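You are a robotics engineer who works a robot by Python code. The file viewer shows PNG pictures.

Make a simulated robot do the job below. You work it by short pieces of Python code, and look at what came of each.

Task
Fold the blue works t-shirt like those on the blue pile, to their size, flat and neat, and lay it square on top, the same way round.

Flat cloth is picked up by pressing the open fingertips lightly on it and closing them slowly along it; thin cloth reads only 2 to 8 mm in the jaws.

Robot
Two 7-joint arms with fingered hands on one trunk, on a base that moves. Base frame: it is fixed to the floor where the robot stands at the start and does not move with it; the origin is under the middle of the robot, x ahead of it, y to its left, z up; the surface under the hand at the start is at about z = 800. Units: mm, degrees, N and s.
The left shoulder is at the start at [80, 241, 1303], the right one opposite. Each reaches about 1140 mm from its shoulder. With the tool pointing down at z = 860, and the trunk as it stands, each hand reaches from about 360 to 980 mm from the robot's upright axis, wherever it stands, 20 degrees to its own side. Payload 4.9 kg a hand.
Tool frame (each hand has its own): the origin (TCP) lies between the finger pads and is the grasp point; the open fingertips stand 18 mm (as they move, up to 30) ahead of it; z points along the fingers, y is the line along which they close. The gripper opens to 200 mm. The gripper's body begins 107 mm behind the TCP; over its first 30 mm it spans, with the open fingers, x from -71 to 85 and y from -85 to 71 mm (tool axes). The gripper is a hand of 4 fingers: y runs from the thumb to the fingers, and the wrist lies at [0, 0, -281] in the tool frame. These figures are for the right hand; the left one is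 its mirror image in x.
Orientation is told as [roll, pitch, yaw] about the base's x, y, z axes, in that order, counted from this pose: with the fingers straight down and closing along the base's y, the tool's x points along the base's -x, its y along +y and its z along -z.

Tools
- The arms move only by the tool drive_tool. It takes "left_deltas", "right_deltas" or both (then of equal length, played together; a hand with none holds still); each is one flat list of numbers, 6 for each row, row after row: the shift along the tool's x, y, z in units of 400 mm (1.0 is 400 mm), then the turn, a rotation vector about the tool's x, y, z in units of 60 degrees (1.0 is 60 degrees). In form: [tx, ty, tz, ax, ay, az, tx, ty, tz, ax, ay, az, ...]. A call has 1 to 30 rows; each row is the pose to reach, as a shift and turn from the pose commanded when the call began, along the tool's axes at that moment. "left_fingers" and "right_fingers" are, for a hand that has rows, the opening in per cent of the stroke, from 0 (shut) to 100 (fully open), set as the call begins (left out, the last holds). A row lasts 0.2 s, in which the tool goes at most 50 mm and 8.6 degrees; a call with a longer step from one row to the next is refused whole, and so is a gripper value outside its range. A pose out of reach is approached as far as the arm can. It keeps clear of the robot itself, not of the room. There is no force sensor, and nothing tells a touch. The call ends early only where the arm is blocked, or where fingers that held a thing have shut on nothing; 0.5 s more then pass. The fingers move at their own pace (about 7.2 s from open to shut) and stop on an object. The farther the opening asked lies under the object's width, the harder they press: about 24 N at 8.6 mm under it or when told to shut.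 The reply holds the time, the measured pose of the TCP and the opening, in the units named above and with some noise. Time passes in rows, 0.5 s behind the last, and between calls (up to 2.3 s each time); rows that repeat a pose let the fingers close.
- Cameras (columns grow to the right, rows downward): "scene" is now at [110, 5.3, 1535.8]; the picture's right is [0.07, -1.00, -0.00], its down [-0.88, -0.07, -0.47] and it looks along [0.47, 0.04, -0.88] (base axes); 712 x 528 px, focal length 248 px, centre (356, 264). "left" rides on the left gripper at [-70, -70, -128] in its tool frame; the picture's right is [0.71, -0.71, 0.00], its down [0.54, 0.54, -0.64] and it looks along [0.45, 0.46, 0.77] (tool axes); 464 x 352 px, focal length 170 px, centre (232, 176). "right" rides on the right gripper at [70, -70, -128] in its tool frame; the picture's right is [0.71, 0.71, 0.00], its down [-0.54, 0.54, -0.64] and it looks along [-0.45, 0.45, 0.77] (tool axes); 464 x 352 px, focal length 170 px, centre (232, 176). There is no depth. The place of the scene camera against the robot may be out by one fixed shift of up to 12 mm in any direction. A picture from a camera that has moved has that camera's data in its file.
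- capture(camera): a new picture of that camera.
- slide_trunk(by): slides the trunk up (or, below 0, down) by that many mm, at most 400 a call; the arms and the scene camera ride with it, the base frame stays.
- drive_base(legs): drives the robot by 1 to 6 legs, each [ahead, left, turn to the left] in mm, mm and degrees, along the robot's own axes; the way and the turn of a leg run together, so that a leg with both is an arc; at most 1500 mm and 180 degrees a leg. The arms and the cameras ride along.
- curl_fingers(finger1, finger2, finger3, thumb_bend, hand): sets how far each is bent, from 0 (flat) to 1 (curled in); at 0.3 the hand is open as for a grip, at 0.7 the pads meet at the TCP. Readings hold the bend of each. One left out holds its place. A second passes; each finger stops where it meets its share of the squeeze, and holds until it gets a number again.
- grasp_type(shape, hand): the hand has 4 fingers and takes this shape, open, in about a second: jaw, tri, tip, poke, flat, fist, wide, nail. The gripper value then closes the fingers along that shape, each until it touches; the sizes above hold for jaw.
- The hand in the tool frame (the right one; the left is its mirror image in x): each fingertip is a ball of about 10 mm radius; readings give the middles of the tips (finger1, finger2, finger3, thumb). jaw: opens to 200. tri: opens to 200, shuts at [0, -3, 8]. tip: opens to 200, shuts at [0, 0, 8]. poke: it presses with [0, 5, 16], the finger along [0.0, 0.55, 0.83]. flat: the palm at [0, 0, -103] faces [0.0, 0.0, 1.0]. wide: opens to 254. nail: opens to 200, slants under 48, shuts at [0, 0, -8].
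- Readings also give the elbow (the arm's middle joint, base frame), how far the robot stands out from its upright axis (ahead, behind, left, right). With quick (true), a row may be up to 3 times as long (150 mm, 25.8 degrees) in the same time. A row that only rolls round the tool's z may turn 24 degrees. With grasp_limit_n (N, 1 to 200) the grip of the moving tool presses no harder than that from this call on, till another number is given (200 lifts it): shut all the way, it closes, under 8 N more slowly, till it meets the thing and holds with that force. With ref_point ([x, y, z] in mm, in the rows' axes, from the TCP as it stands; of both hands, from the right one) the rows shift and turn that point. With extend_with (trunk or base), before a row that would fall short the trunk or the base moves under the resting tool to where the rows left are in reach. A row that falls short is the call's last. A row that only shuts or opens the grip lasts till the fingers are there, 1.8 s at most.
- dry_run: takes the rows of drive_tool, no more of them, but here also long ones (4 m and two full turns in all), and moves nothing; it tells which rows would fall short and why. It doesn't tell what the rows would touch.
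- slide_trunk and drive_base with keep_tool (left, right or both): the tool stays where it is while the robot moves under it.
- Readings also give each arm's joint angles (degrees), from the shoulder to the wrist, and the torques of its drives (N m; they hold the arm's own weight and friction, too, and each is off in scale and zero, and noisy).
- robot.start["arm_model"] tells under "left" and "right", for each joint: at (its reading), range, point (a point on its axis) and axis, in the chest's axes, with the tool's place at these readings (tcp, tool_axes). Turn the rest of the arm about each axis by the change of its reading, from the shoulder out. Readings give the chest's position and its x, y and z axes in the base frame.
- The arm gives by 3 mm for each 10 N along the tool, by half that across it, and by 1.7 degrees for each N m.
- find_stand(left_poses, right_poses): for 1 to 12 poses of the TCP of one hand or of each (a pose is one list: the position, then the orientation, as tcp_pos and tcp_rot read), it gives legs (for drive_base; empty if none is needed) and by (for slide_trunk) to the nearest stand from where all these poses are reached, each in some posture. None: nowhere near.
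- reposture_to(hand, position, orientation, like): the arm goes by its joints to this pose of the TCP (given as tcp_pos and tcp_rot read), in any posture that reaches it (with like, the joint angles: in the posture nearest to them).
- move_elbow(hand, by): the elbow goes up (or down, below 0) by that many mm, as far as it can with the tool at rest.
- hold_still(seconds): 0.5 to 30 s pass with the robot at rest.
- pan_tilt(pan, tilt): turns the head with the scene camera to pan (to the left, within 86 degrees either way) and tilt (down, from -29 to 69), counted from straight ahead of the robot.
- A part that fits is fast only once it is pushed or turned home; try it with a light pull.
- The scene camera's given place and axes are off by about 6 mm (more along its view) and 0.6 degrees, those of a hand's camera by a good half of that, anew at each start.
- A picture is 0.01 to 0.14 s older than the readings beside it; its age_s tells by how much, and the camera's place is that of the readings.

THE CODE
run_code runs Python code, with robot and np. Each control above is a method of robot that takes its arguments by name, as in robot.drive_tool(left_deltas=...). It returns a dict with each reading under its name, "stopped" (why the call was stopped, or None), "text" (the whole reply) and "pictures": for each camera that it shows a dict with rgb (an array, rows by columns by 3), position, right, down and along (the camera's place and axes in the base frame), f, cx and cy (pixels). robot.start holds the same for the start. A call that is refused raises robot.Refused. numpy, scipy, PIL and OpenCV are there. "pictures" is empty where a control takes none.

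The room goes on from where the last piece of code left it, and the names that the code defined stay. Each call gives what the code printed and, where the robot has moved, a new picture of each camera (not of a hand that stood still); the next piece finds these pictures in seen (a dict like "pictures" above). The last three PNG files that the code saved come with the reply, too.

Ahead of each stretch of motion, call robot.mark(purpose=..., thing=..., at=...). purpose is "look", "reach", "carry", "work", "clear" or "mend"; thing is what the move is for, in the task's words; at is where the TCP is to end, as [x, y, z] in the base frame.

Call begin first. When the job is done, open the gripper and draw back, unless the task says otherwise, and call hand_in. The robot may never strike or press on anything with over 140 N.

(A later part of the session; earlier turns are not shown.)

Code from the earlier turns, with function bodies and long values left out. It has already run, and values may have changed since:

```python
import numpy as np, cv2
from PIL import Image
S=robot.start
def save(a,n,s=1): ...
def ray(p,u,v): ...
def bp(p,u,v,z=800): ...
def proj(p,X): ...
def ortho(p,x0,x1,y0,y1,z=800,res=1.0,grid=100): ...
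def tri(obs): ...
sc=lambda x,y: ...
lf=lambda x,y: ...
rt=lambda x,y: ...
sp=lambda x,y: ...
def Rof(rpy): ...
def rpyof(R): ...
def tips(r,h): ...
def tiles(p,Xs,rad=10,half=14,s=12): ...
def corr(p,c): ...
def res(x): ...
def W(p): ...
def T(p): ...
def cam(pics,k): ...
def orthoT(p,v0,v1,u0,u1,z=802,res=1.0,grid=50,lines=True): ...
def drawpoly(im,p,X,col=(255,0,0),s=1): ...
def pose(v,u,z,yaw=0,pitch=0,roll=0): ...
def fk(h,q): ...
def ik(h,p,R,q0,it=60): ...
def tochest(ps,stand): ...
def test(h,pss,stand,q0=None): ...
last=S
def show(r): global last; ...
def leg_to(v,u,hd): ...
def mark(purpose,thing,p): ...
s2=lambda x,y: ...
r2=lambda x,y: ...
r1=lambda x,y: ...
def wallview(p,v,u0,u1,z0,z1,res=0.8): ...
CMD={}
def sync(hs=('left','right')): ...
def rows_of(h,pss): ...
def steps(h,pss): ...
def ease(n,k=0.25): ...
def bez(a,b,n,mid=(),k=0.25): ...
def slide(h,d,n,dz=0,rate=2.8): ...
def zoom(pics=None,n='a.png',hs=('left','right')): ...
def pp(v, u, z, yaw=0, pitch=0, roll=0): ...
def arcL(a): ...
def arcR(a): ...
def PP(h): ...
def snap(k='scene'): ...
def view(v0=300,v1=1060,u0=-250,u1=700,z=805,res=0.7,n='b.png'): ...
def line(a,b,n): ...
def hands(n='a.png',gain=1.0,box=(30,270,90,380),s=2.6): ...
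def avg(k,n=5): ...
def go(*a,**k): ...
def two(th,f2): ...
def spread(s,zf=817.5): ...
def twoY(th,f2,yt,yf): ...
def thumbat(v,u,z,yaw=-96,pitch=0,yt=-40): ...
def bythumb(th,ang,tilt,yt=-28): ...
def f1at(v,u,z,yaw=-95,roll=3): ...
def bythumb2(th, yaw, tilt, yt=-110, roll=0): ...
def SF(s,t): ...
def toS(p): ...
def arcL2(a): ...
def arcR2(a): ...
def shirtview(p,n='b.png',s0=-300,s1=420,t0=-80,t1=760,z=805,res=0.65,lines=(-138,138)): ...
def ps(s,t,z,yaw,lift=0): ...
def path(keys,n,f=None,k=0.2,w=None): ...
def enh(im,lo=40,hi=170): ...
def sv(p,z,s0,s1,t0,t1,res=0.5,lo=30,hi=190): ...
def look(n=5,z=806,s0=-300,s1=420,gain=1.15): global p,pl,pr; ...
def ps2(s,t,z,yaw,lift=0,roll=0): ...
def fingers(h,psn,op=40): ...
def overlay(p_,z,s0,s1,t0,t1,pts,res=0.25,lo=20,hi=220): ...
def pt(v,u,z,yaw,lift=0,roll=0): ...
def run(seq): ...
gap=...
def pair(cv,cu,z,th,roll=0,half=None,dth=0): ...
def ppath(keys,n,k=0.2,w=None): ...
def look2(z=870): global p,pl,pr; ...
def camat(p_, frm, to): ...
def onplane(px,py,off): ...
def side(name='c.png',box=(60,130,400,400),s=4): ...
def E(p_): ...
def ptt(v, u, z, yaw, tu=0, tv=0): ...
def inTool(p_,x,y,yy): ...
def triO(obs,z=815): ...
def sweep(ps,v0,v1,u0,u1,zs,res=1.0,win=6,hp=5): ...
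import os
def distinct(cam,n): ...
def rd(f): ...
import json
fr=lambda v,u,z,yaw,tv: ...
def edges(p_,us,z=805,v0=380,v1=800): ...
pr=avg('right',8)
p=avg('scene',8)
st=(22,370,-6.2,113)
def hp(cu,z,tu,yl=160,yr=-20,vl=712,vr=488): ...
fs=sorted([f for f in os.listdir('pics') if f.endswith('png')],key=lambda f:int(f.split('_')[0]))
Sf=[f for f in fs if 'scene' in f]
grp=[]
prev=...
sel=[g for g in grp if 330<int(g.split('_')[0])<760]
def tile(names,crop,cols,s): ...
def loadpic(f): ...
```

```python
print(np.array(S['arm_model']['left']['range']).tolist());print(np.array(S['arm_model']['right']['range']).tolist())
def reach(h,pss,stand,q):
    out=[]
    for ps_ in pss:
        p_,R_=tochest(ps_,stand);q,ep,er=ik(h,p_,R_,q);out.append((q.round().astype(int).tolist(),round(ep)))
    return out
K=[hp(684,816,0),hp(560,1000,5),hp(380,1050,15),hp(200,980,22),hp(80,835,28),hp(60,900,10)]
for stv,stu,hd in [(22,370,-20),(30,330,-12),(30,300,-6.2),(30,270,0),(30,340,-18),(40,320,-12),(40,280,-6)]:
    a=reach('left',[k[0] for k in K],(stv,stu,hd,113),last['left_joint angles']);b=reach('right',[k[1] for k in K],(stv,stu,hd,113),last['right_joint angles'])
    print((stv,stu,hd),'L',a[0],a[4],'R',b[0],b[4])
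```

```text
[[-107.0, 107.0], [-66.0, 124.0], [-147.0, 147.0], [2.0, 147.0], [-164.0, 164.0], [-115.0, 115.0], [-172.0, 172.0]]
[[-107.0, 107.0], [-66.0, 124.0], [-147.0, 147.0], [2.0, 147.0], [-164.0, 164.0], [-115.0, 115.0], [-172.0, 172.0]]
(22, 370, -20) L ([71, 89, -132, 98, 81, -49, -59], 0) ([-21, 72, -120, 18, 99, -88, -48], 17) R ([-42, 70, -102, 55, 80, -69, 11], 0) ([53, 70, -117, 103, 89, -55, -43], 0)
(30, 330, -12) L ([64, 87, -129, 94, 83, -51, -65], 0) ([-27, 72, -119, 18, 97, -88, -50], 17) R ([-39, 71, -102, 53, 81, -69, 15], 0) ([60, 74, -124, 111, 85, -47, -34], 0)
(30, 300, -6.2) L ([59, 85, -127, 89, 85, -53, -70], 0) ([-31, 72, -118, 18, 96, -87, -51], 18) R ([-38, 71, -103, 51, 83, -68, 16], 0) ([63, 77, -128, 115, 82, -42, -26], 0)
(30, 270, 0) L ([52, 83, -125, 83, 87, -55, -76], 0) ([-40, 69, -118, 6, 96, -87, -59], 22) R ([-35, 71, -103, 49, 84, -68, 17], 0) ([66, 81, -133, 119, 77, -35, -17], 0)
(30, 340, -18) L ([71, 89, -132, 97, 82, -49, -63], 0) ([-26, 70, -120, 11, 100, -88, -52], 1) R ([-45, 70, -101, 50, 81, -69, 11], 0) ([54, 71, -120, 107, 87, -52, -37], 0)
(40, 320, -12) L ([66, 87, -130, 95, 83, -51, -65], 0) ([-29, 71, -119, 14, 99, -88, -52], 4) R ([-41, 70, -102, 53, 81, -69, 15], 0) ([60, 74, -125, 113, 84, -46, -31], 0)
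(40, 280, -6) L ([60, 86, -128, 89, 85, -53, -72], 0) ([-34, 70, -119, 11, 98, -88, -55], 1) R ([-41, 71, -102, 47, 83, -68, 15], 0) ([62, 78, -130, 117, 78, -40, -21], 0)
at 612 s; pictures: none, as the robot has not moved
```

```python
mark('reach','hem of the blue t-shirt',[600,684,880])
r=show(robot.drive_base(legs=[leg_to(36,285,-6.2)]));sync()
A,B=hp(680,885,0)
n=26
L=bez(CMD['left'],A,n,[[715,620,950]]);Rr=bez(CMD['right'],B,n,[[480,300,960],[480,600,950]])
print(steps('left',L),steps('right',Rr),min(gap(a,b,34) for a,b in zip(L,Rr)))
go(L=L,Rr=Rr,dry=True)
for h,ps_ in (('left',A),('right',B)):
    print(h,[T(ps_[0]+ps_[1]@np.array(t)).round() for t in ([147,0,-13],[-147,0,-13],[70 if h=='right' else -70,-70,-128],[0,70,-60],[0,-70,-60])])
```

```text
t 613.6 stopped None base [ 31. 284.] -6.1 chest z 1416.1
  left [703.7 354.6 957.8] [-2.000e-01  1.000e-01  1.498e+02] w 34.0 q [35, 93, -115, 102, 87, -64, -47]
  right [574.5 103.2 941.3] [-0.  -0.2 40.2] w 32.2 q [34, 97, -123, 117, 81, -58, -52]
(np.float64(16.2), np.float64(0.5)) (np.float64(28.8), np.float64(2.9)) 70.0
[(np.float64(16.2), np.float64(0.5)), (np.float64(28.8), np.float64(2.9))]
every row is in reach
left fingertips at the last pose, as now bent (base frame): [[811.0, 457.0, 903.0], [899.0, 341.0, 885.0], [1025.0, 263.0, 906.0], [935.0, 381.0, 885.0]]
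right fingertips at the last pose, as now bent (base frame): [[604.0, 542.0, 903.0], [726.0, 464.0, 884.0], [818.0, 348.0, 906.0], [693.0, 427.0, 885.0]]
left [array([850., 630., 906.]), array([574., 730., 906.]), array([ 670.,  770., 1021.]), array([688., 614., 953.]), array([736., 746., 953.])]
right [array([350., 730., 906.]), array([626., 630., 906.]), array([ 398.,  638., 1021.]), array([512., 746., 953.]), array([464., 614., 953.])]
at 614 s; pictures: scene, right, left
```

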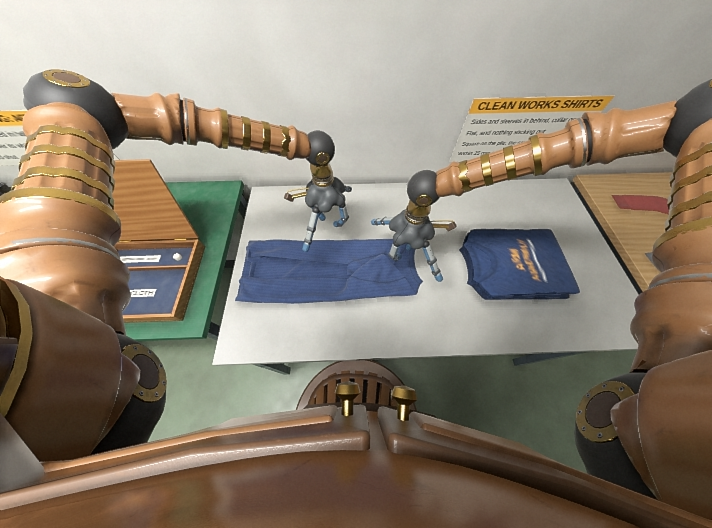

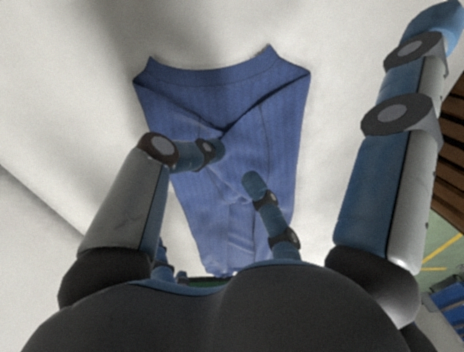

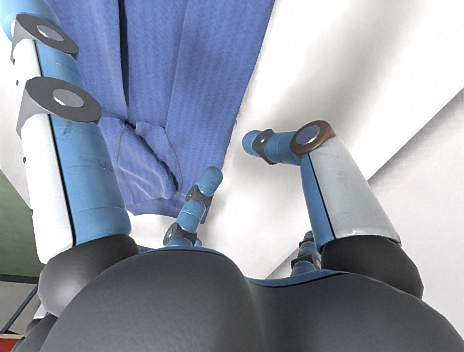

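```python
prS=avg('right',8);plS=avg('left',8)
qa=dict(prS);qa['rgb']=enh(prS['rgb'],20,190)
save(orthoT(qa,420,760,-20,340,z=804,res=0.4),'c.png')
def hp(cu,z,tu,yl=162,yr=-18,vl=712,vr=488): return ptt(vl,cu,z,yl,tu=tu),ptt(vr,cu,z,yr,tu=tu)
A,B=hp(678,880,0)
n=22
L=bez(CMD['left'],A,n,[[715,620,950]]);Rr=bez(CMD['right'],B,n,[[480,300,960],[480,600,950]])
print(steps('left',L),steps('right',Rr),min(gap(a,b,34) for a,b in zip(L,Rr)))
r=go(L=L,Rr=Rr,lf=30,rf=30)
pl=avg('left',8);pr=avg('right',8);p=avg('scene',8)
qa=dict(pr);qa['rgb']=enh(pr['rgb'],20,190);qb=dict(pl);qb['rgb']=enh(pl['rgb'],30,210)
save(np.hstack([orthoT(x,430,770,540,760,z=806,res=0.33) for x in (qa,qb)]),'b.png')
save(np.hstack([qb['rgb'],qa['rgb']]),'a.png',2)
```

```text
(np.float64(19.2), np.float64(0.7)) (np.float64(34.0), np.float64(3.3)) 69.0
t 619.1 stopped None base [ 33. 283.] -5.9 chest z 1415.8
  left [712.3 679.6 888.2] [-1.00e-01 -0.00e+00  1.62e+02] w 30.2 q [62, 91, -123, 96, 86, -57, -67]
  right [488.3 679.1 887.5] [  0.   -0.1 -17.7] w 32.2 q [-35, 77, -105, 59, 86, -71, 19]
   left err [0.3 1.6 0.2] tips [-0.4, 24.8, 8.0] [-0.3, -25.3, 8.2] tau [-1.05, 32.74, 15.16, 3.7, 0.03, -0.3, -0.37]
   right err [ 0.3  1.1 -0.5] tips [0.9, 24.9, 8.0] [-0.1, -25.0, 7.6] tau [0.46, 35.71, 13.18, -1.26, 0.1, 0.15, -0.05]
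at 619 s; pictures: scene, right, left, c.png, b.png, a.png
```

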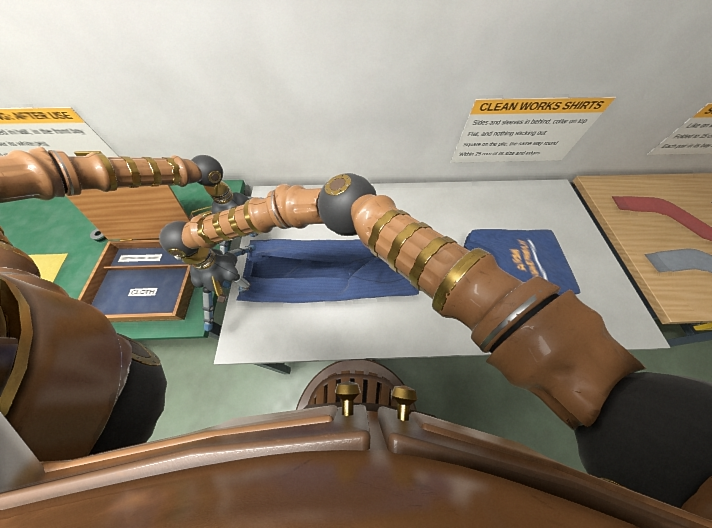

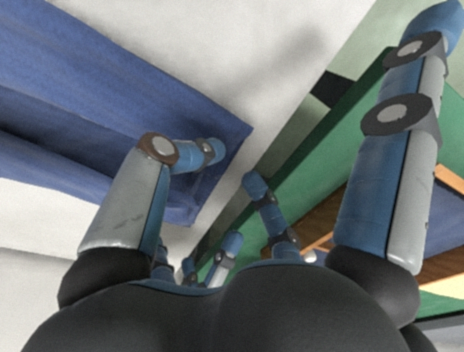

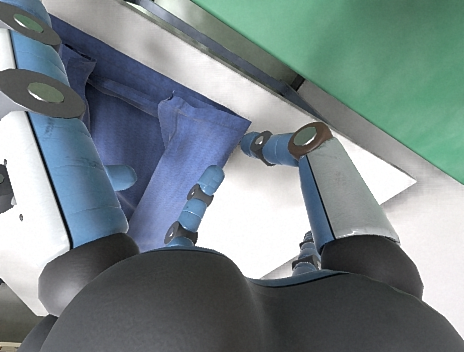

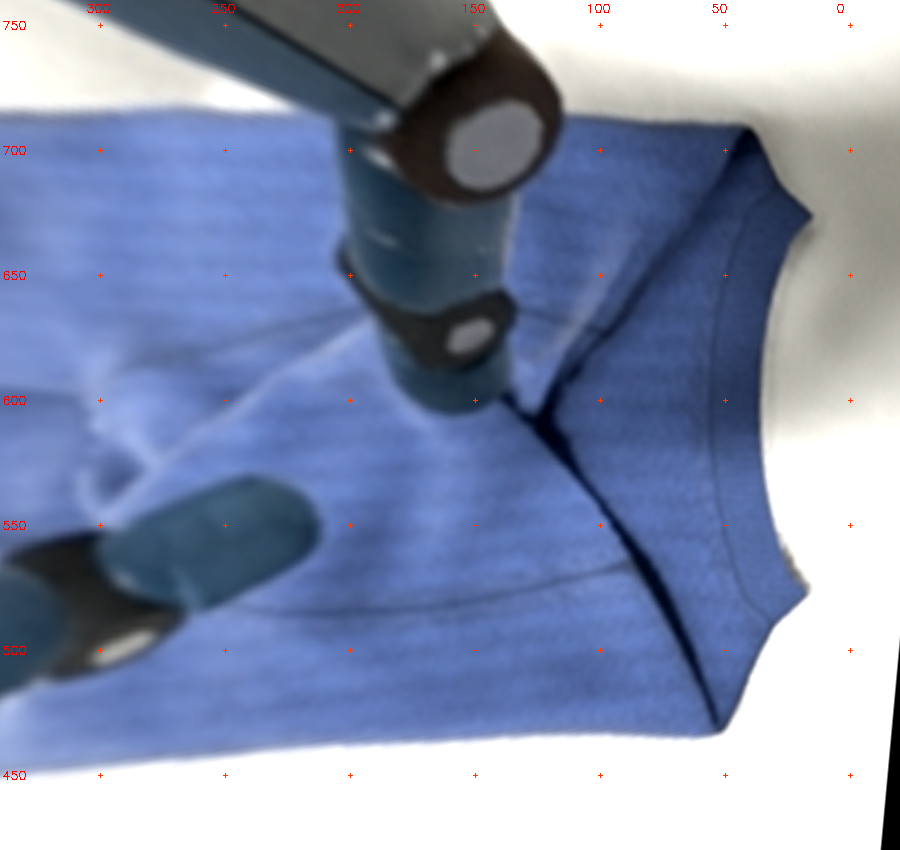

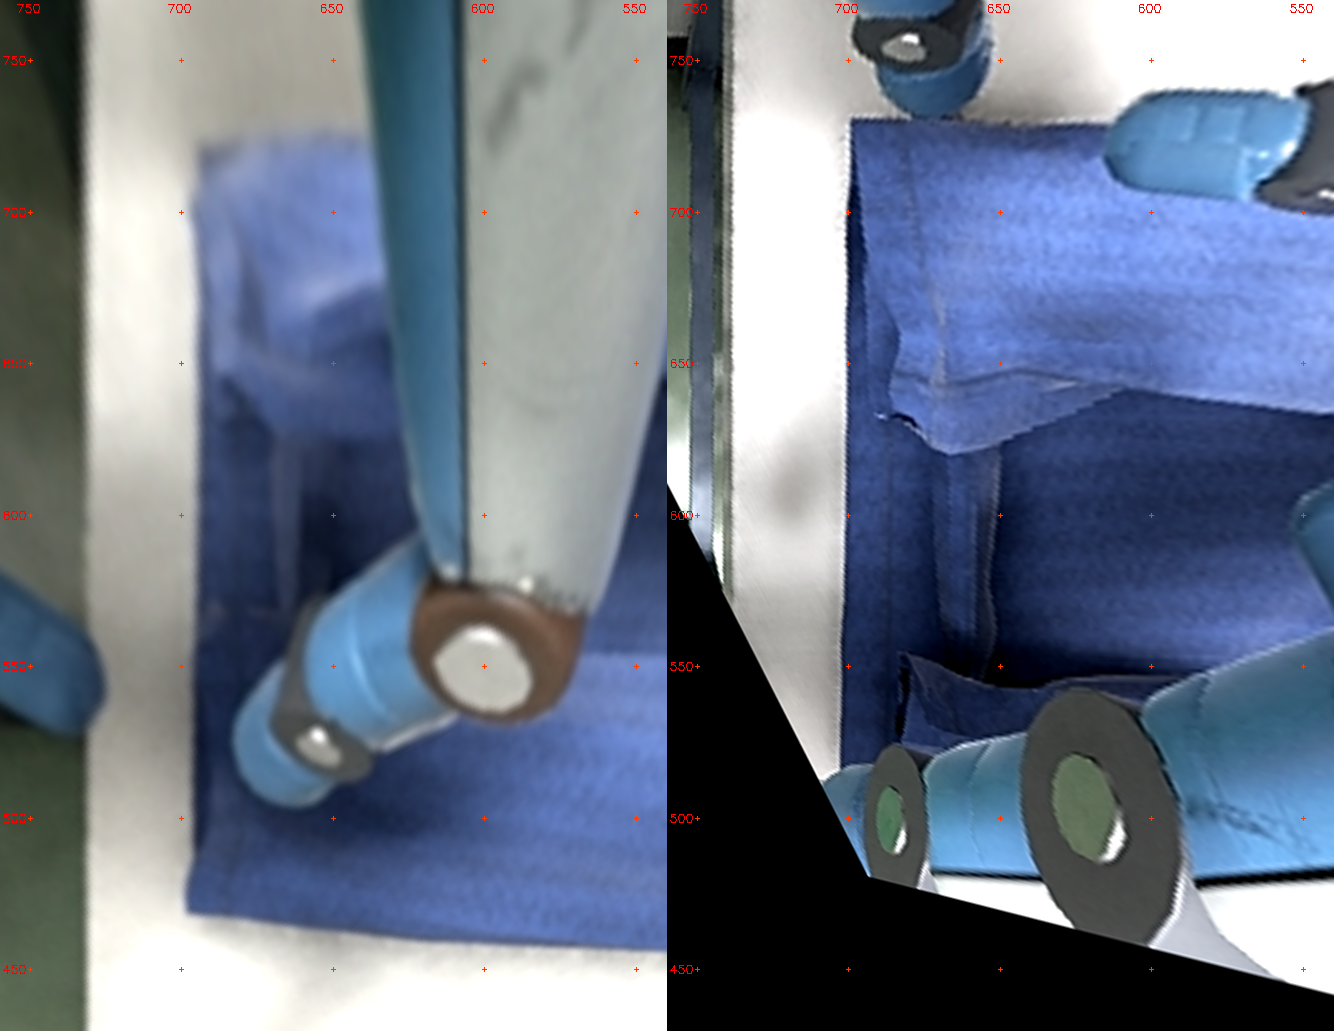

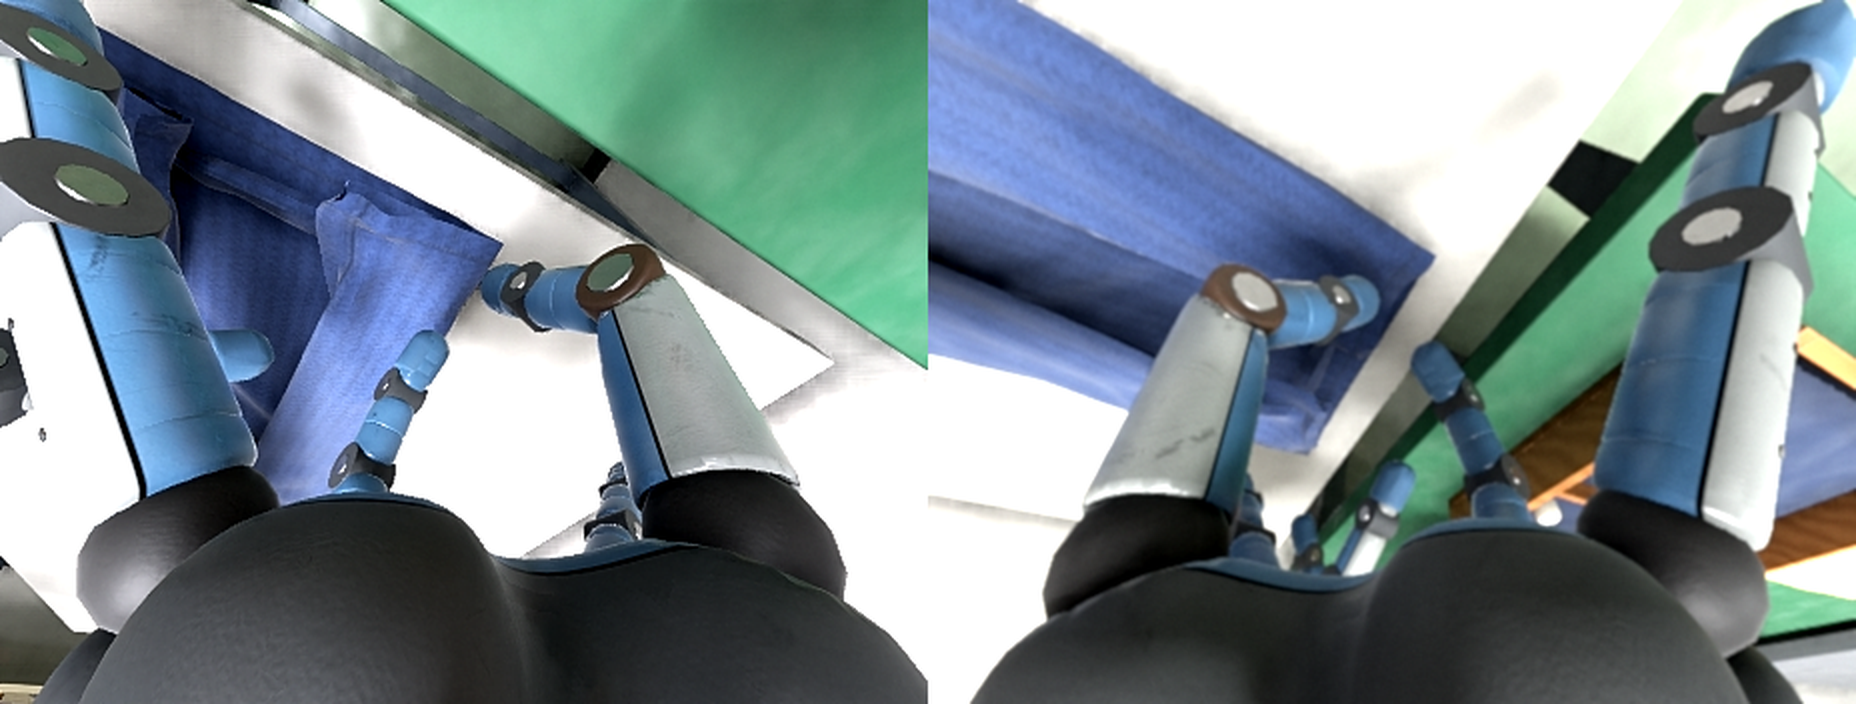

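```python
def hp2(cv,cu,z,tu,half=104,yl=162,yr=-18,dul=1.5,dzl=0): return ptt(cv+half,cu+dul,z+dzl,yl,tu=tu),ptt(cv-half,cu,z,yr,tu=tu)
def hpath(keys,n,k=0.2,w=None,f=None):
    X=path(keys,n,f=f or hp2,k=k,w=w);return [x[0] for x in X],[x[1] for x in X]
A,B=hp2(599,670.5,815.4,0,dzl=-0.4);print(gap(A,B,30),gap(A,B,0))
A1,B1=hp2(599,670.5,835,0)
mark('reach','hem of the blue t-shirt',[599,671,815])
L=bez(CMD['left'],A1,4)+bez(A1,A,4);Rr=bez(CMD['right'],B1,4)+bez(B1,B,4)
L=bez(CMD['left'],A,8,[[703,672,850]],k=0.35);Rr=bez(CMD['right'],B,8,[[495,670.5,850]],k=0.35)
r=go(L=L,Rr=Rr)
if not r['stopped']:
    r=go(L=[A]*3,Rr=[B]*3,lf=0,rf=0)
    mark('work','hem of the blue t-shirt',[599,655,870])
    L,Rr=hpath([[599,670.5,815.4,0],[599,666,845,0],[599,655,872,0]],6)
    r=go(L=L,Rr=Rr)
pl=avg('left',4);pr=avg('right',4);p=avg('scene',4)
save(np.hstack([enh(pl['rgb'],20,210),enh(pr['rgb'],10,190)]),'a.png',2)
save(enh(p['rgb'][190:340,160:440],10,190),'b.png',5)
```

```text
57.0 60.0
t 621.2 stopped None base [ 33. 283.] -5.9 chest z 1415.5
  left [702.6 673.3 823. ] [  0.   0. 162.] w 30.5 q [61, 86, -127, 92, 82, -54, -66]
  right [495.2 671.7 822.9] [ -0.1  -0.1 -17.8] w 29.8 q [-38, 73, -106, 52, 86, -67, 15]
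   left err [-0.4  1.3  0. ] tips [0.2, 23.8, 8.1] [-0.3, -25.3, 8.2] tau [-1.11, 32.33, 14.36, 4.33, -0.08, -0.22, -0.36]
   right err [ 0.2  1.2 -0.5] tips [-0.5, 18.3, 4.9] [-0.4, -21.2, 5.4] tau [0.44, 36.57, 12.4, -1.52, -0.06, 0.23, -0.01]
t 623.8 stopped None base [ 33. 283.] -5.9 chest z 1415.5
  left [702.8 672.8 825.2] [1.000e-01 1.000e-01 1.619e+02] w 0.0 q [61, 86, -126, 92, 82, -54, -66]
  right [495.3 671.9 823.1] [ -0.1  -0.1 -17.8] w 17.2 q [-38, 73, -106, 52, 86, -67, 15]
   left err [-0.2  0.8  2.2] tips [-0.3, 9.1, 10.0] [0.6, -8.5, 11.7] tau [-0.47, 30.57, 12.32, 3.28, -0.5, -0.35, -0.37]
   right err [ 0.3  1.4 -0.3] tips [0.3, 8.9, 2.5] [-0.1, -13.6, 5.0] tau [0.17, 36.59, 12.22, -0.82, -0.02, -0.01, -0.06]
t 625.5 stopped None base [ 33. 283.] -5.9 chest z 1414.9
  left [702.7 658.  879.8] [-1.000e-01  1.000e-01  1.619e+02] w 0.0 q [61, 90, -124, 98, 85, -56, -63]
  right [495.8 656.2 879.5] [ -0.   -0.2 -17.7] w 17.1 q [-32, 77, -106, 63, 85, -70, 20]
   left err [-0.3  1.5 -0.2] tips [-0.3, 9.1, 10.0] [0.6, -8.5, 11.7] tau [-1.15, 31.87, 15.1, 3.47, 0.02, -0.37, -0.46]
   right err [ 0.8  1.2 -0.5] tips [-0.5, 8.6, 3.4] [0.4, -12.4, 5.4] tau [0.47, 35.5, 13.98, -1.15, 0.12, 0.05, -0.03]
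at 627 s; pictures: scene, right, left, a.png, b.png
```

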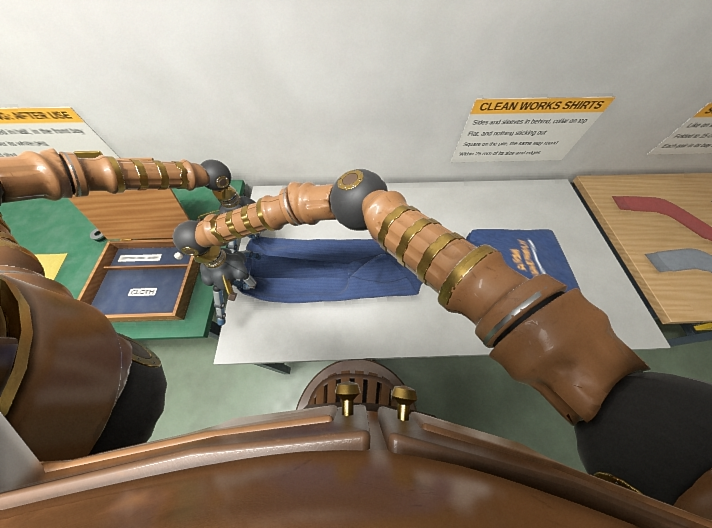

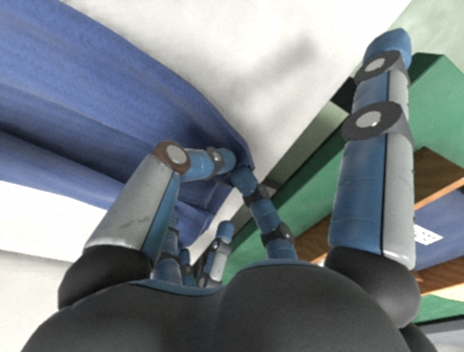

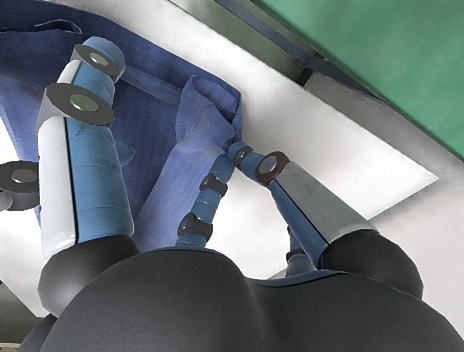

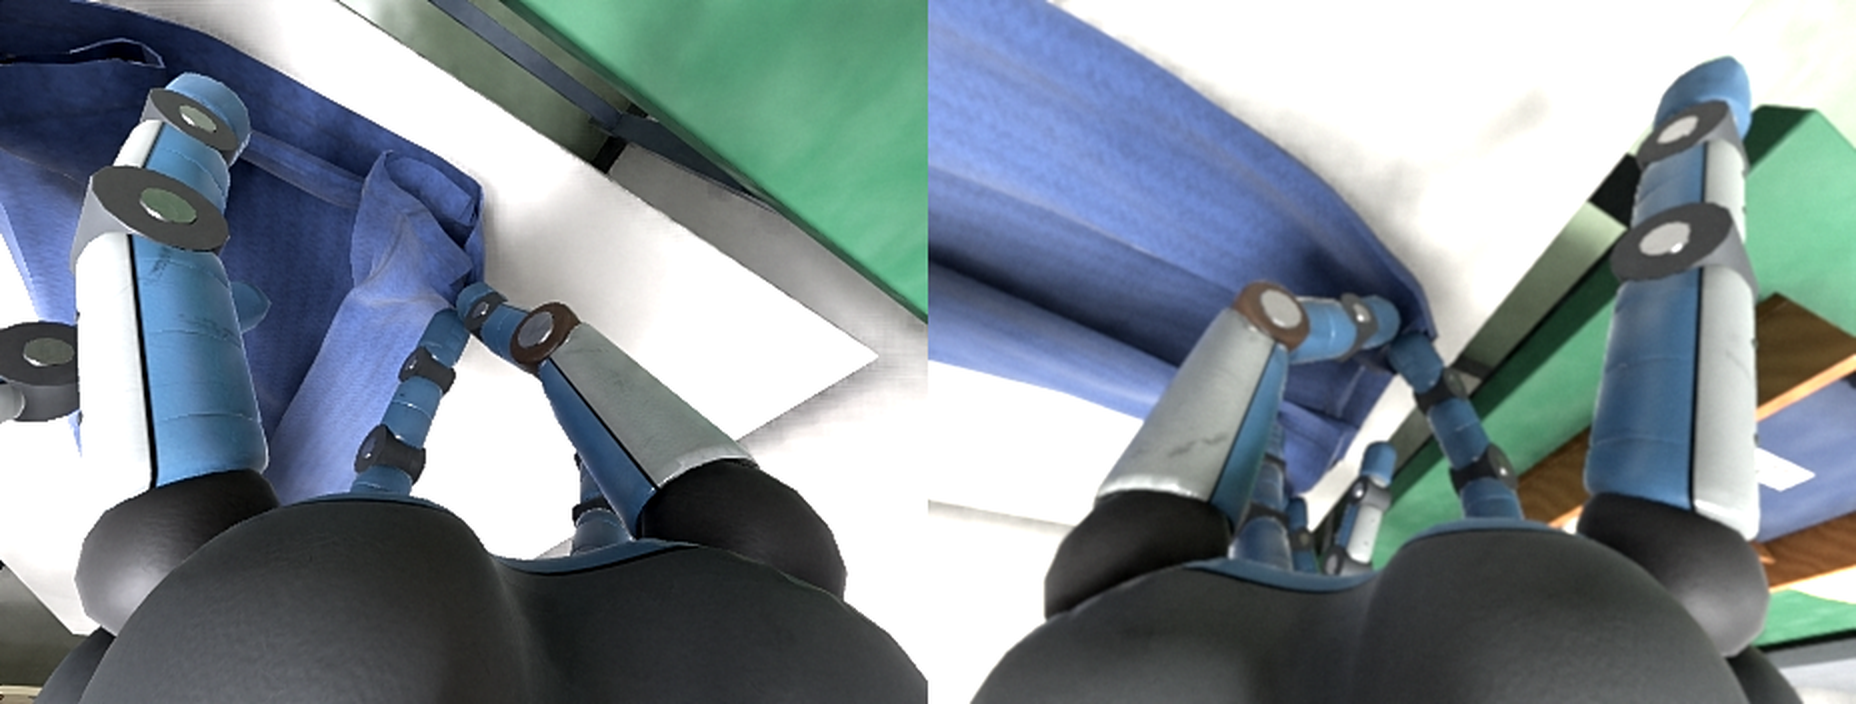

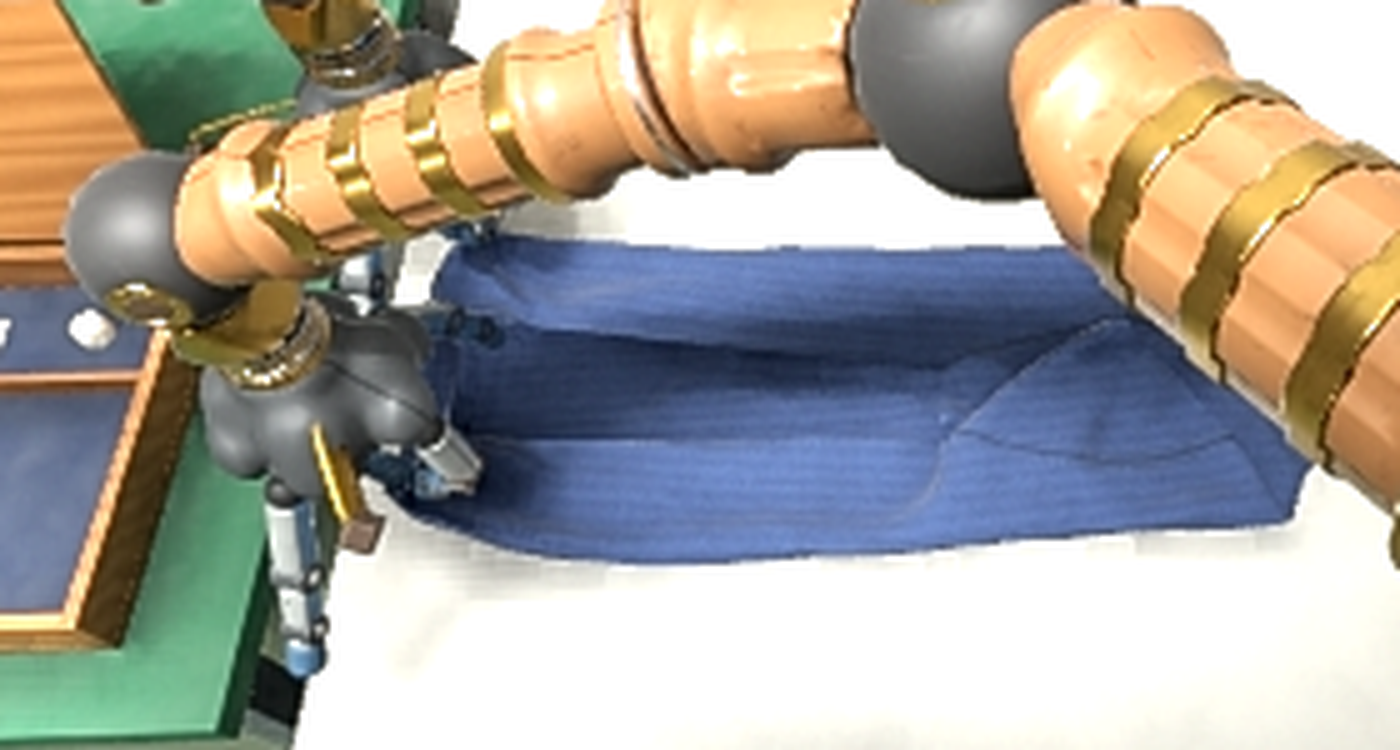

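```python
pl=avg('left',12);pr=avg('right',12)
save(enh(pl['rgb'][55:200,150:290],20,170),'a.png',7)
save(enh(pr['rgb'][110:260,150:290],10,150),'b.png',7)
print(last['right_fingertips'],last['left_fingertips'])
print(last['text'][:1500])
```

```text
[[129.9, -0.6, 0.1], [-0.5, 8.6, 3.4], [-116.0, -1.1, 5.4], [0.4, -12.4, 5.4]] [[-115.9, 0.1, 6.4], [-0.3, 9.1, 10.0], [116.2, 0.4, 6.9], [0.6, -8.5, 11.7]]
clock: 625.5
left_tcp_pos: [899.5, 342.9, 879.8]
left_tcp_rot: [-0.1, 0.1, 139.6]
left_grip_width: 0.0
left_shape: tip
left_bend: [0.26, 0.68, 0.26, 0.7]
left_fingertips: [[-115.9, 0.1, 6.4], [-0.3, 9.1, 10.0], [116.2, 0.4, 6.9], [0.6, -8.5, 11.7]]
left_joint angles: [61.2, 90.5, -123.9, 98.1, 84.7, -56.4, -63.4]
left_joint torques: [-1.15, 31.87, 15.1, 3.47, 0.02, -0.37, -0.46]
left_elbow: [719.0, 639.0, 1396.0]
right_tcp_pos: [707.3, 419.6, 879.5]
right_tcp_rot: [0.0, -0.2, -40.0]
right_grip_width: 17.1
right_shape: tip
right_bend: [0.16, 0.72, 0.26, 0.67]
right_fingertips: [[129.9, -0.6, 0.1], [-0.5, 8.6, 3.4], [-116.0, -1.1, 5.4], [0.4, -12.4, 5.4]]
right_joint angles: [-32.1, 77.1, -105.5, 63.1, 84.7, -70.4, 19.6]
right_joint torques: [0.47, 35.5, 13.98, -1.15, 0.12, 0.05, -0.03]
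right_elbow: [526.0, 70.0, 1305.0]
left joints allow a turn about the tool's z of: [100.0, -240.0]
right joints allow a turn about the tool's z of: [150.0, -190.0]
trunk travel left (down, up): [-434.0, 406.0]
robot x, y, heading: [137.4, 249.9, -28.2]
stands out: [750.0, 300.0, 710.0, 340.0]
chest position: [147.4, 253.2, 1414.9]
chest axes: [[0.8801, -0.4748, -0.0043], [0.4748, 0.8801, -0.0036], [0.0055, 0.0012, 1.0]]
head pan, tilt: [4.3, 61.7]
at 627 s; pictures: a.png, b.png
```

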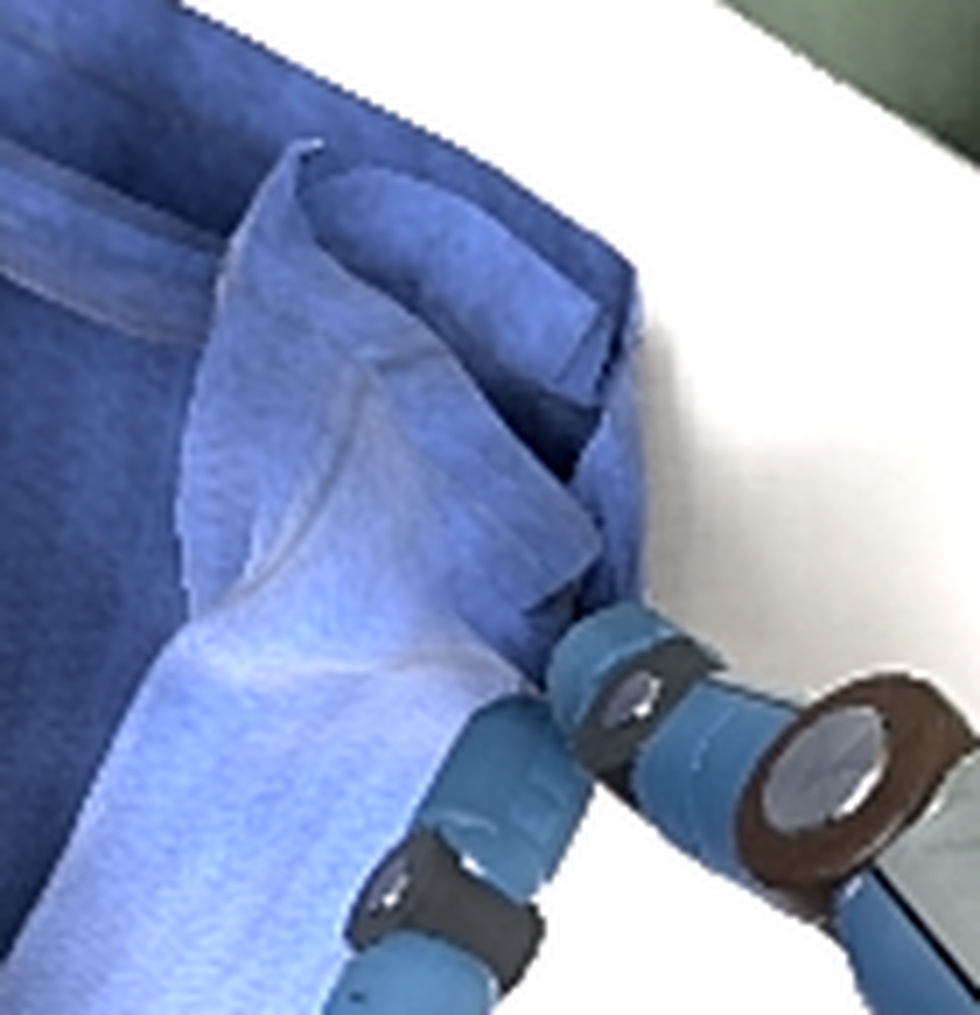

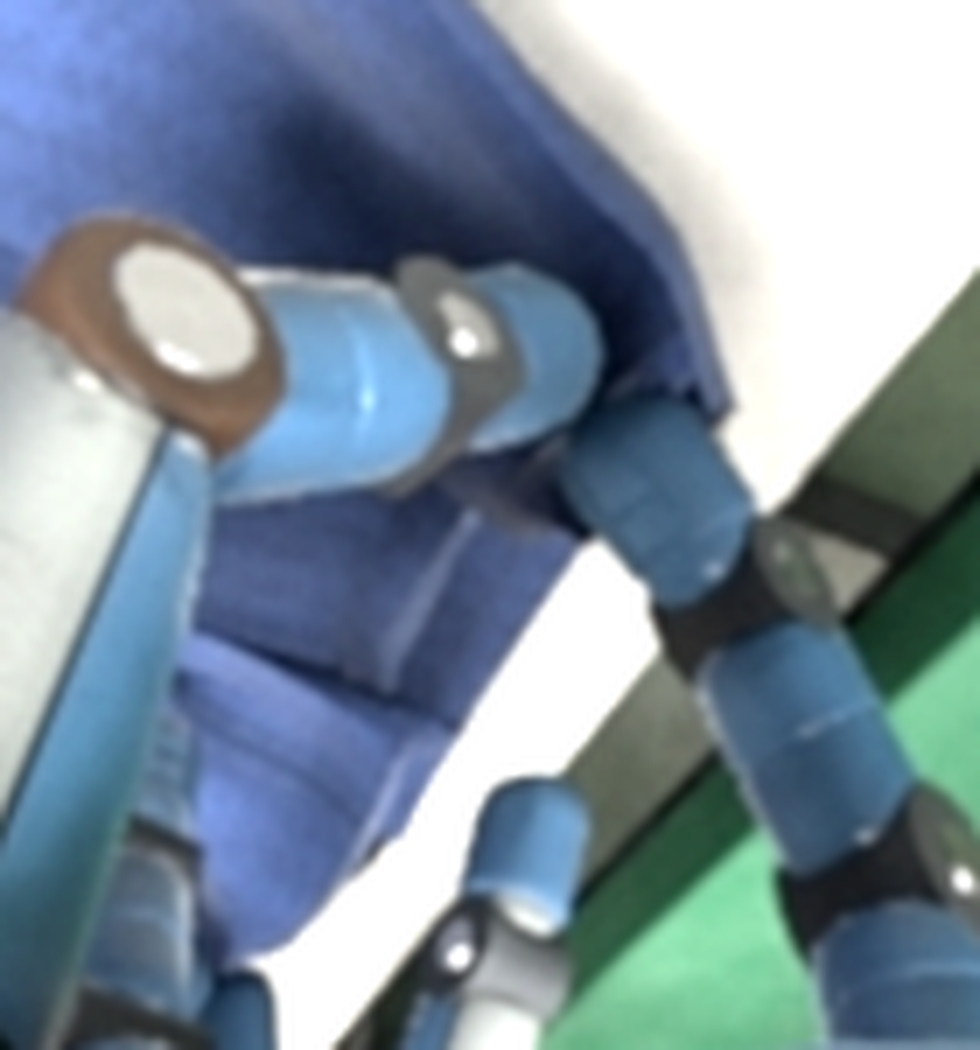

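```python
Lp=[(150+180/7,55+3/7),(150+400/7,55+120/7),(150+635/7,55+265/7),(100,6)]
Rp=[(150+585/7,110+545/7),(150+455/7,110+730/7),(150+370/7,110+860/7),(150+275/7,110+960/7)]
for z in (802,815,830,845,860):
    print(z,[T(bp(pl,*a,z))[:2].round().tolist() for a in Lp],[T(bp(pr,*a,z))[:2].round().tolist() for a in Rp])
save(enh(pl['rgb'][0:120,0:200],10,150),'a.png',7)
```

```text
802 [[617.0, 703.0], [650.0, 704.0], [691.0, 703.0], [551.0, 708.0]] [[578.0, 699.0], [657.0, 699.0], [728.0, 701.0], [800.0, 694.0]]
815 [[620.0, 706.0], [651.0, 707.0], [689.0, 705.0], [557.0, 710.0]] [[567.0, 693.0], [641.0, 694.0], [707.0, 696.0], [775.0, 689.0]]
830 [[623.0, 709.0], [652.0, 710.0], [687.0, 708.0], [565.0, 713.0]] [[555.0, 687.0], [622.0, 687.0], [683.0, 689.0], [746.0, 683.0]]
845 [[626.0, 712.0], [652.0, 713.0], [685.0, 711.0], [573.0, 716.0]] [[542.0, 680.0], [604.0, 680.0], [660.0, 682.0], [717.0, 676.0]]
860 [[629.0, 715.0], [653.0, 716.0], [682.0, 714.0], [581.0, 718.0]] [[529.0, 673.0], [585.0, 674.0], [636.0, 675.0], [688.0, 670.0]]
at 627 s; pictures: a.png
```

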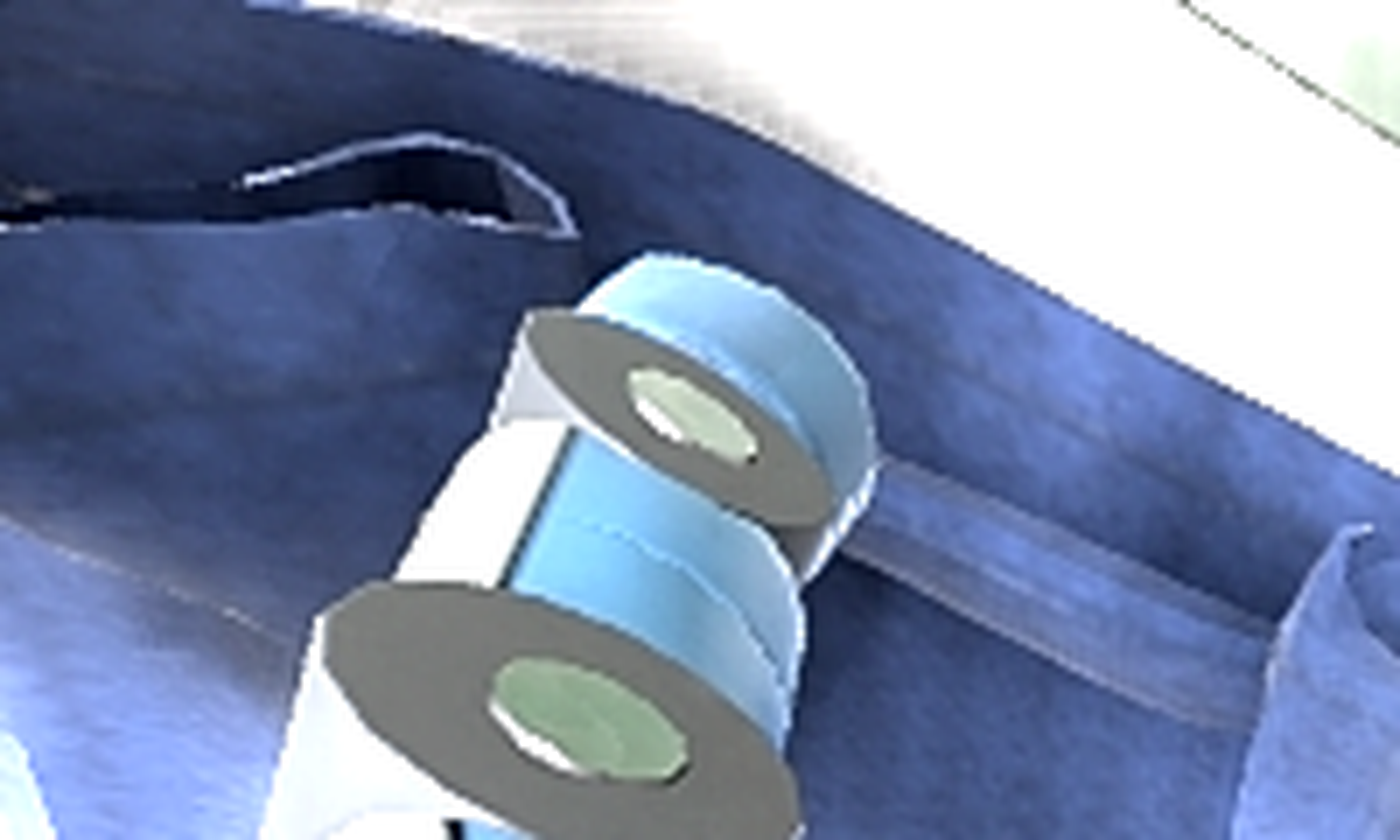

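```python
mark('mend','hem of the blue t-shirt',[599,664,830])
L,Rr=hpath([[599,655,872,0],[599,666,845,0],[599,671,820,0]],6)
r=go(L=L,Rr=Rr)
r=go(L=[L[-1]]*3,Rr=[Rr[-1]]*3,lf=52,rf=52)
L,Rr=hpath([[599,671,820,0],[599,670,834,0],[599,665,842,0]],3)
r=go(L=L,Rr=Rr)
pl=avg('left',6);pr=avg('right',6);p=avg('scene',6)
qa=dict(pr);qa['rgb']=enh(pr['rgb'],20,190);qb=dict(pl);qb['rgb']=enh(pl['rgb'],30,210)
save(np.hstack([orthoT(x,430,770,540,760,z=806,res=0.33) for x in (qa,qb)]),'b.png')
save(np.hstack([qb['rgb'],qa['rgb']]),'a.png',2)
save(orthoT(E(p),400,780,-20,760,z=805,res=0.6),'c.png')
```

```text
t 628.7 stopped None base [ 33. 283.] -5.9 chest z 1417.1
  left [703.  673.6 827.9] [  0.   0. 162.] w 0.0 q [61, 86, -126, 93, 82, -54, -66]
  right [495.  672.3 827.5] [ -0.1  -0.1 -17.8] w 17.1 q [-37, 73, -106, 52, 85, -67, 15]
   left err [-0.   1.1 -0.1] tips [-0.3, 9.1, 10.0] [0.6, -8.5, 11.7] tau [-0.76, 33.24, 14.56, 4.29, -0.19, -0.25, -0.33]
   right err [-0.   1.3 -0.5] tips [-0.5, 8.6, 3.4] [0.5, -12.5, 4.4] tau [0.86, 36.43, 11.74, -0.88, -0.07, 0.19, -0.04]
t 630.4 stopped None base [ 33. 283.] -5.9 chest z 1417.1
  left [703.1 673.9 827.9] [-1.00e-01 -0.00e+00  1.62e+02] w 51.9 q [61, 86, -126, 93, 82, -54, -66]
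  right [495.2 672.4 827.3] [ -0.1  -0.1 -17.8] w 52.2 q [-37, 73, -106, 52, 85, -67, 15]
   left err [ 0.1  1.4 -0.1] tips [0.2, 35.9, 8.3] [-0.6, -36.0, 8.0] tau [-0.64, 32.0, 14.85, 3.9, -0.1, -0.31, -0.4]
   right err [ 0.2  1.4 -0.7] tips [0.3, 36.0, 8.1] [0.3, -36.0, 7.4] tau [0.49, 36.52, 12.43, -1.2, 0.02, 0.03, -0.11]
t 631.4 stopped None base [ 33. 283.] -5.9 chest z 1415.1
  left [702.7 667.5 849.9] [-1.000e-01  1.000e-01  1.619e+02] w 51.9 q [61, 88, -126, 95, 84, -55, -65]
  right [495.6 666.1 849.2] [  0.   -0.1 -17.7] w 52.2 q [-35, 74, -105, 57, 84, -69, 17]
   left err [-0.3  1.  -0.1] tips [0.2, 35.9, 8.3] [-0.6, -36.0, 8.0] tau [-0.5, 31.7, 14.82, 4.93, -0.06, -0.45, -0.46]
   right err [ 0.6  1.1 -0.8] tips [0.3, 36.0, 8.1] [0.3, -36.0, 7.4] tau [-0.36, 35.03, 13.17, -1.32, 0.15, -0.02, -0.11]
at 631 s; pictures: scene, right, left, b.png, a.png, c.png
```

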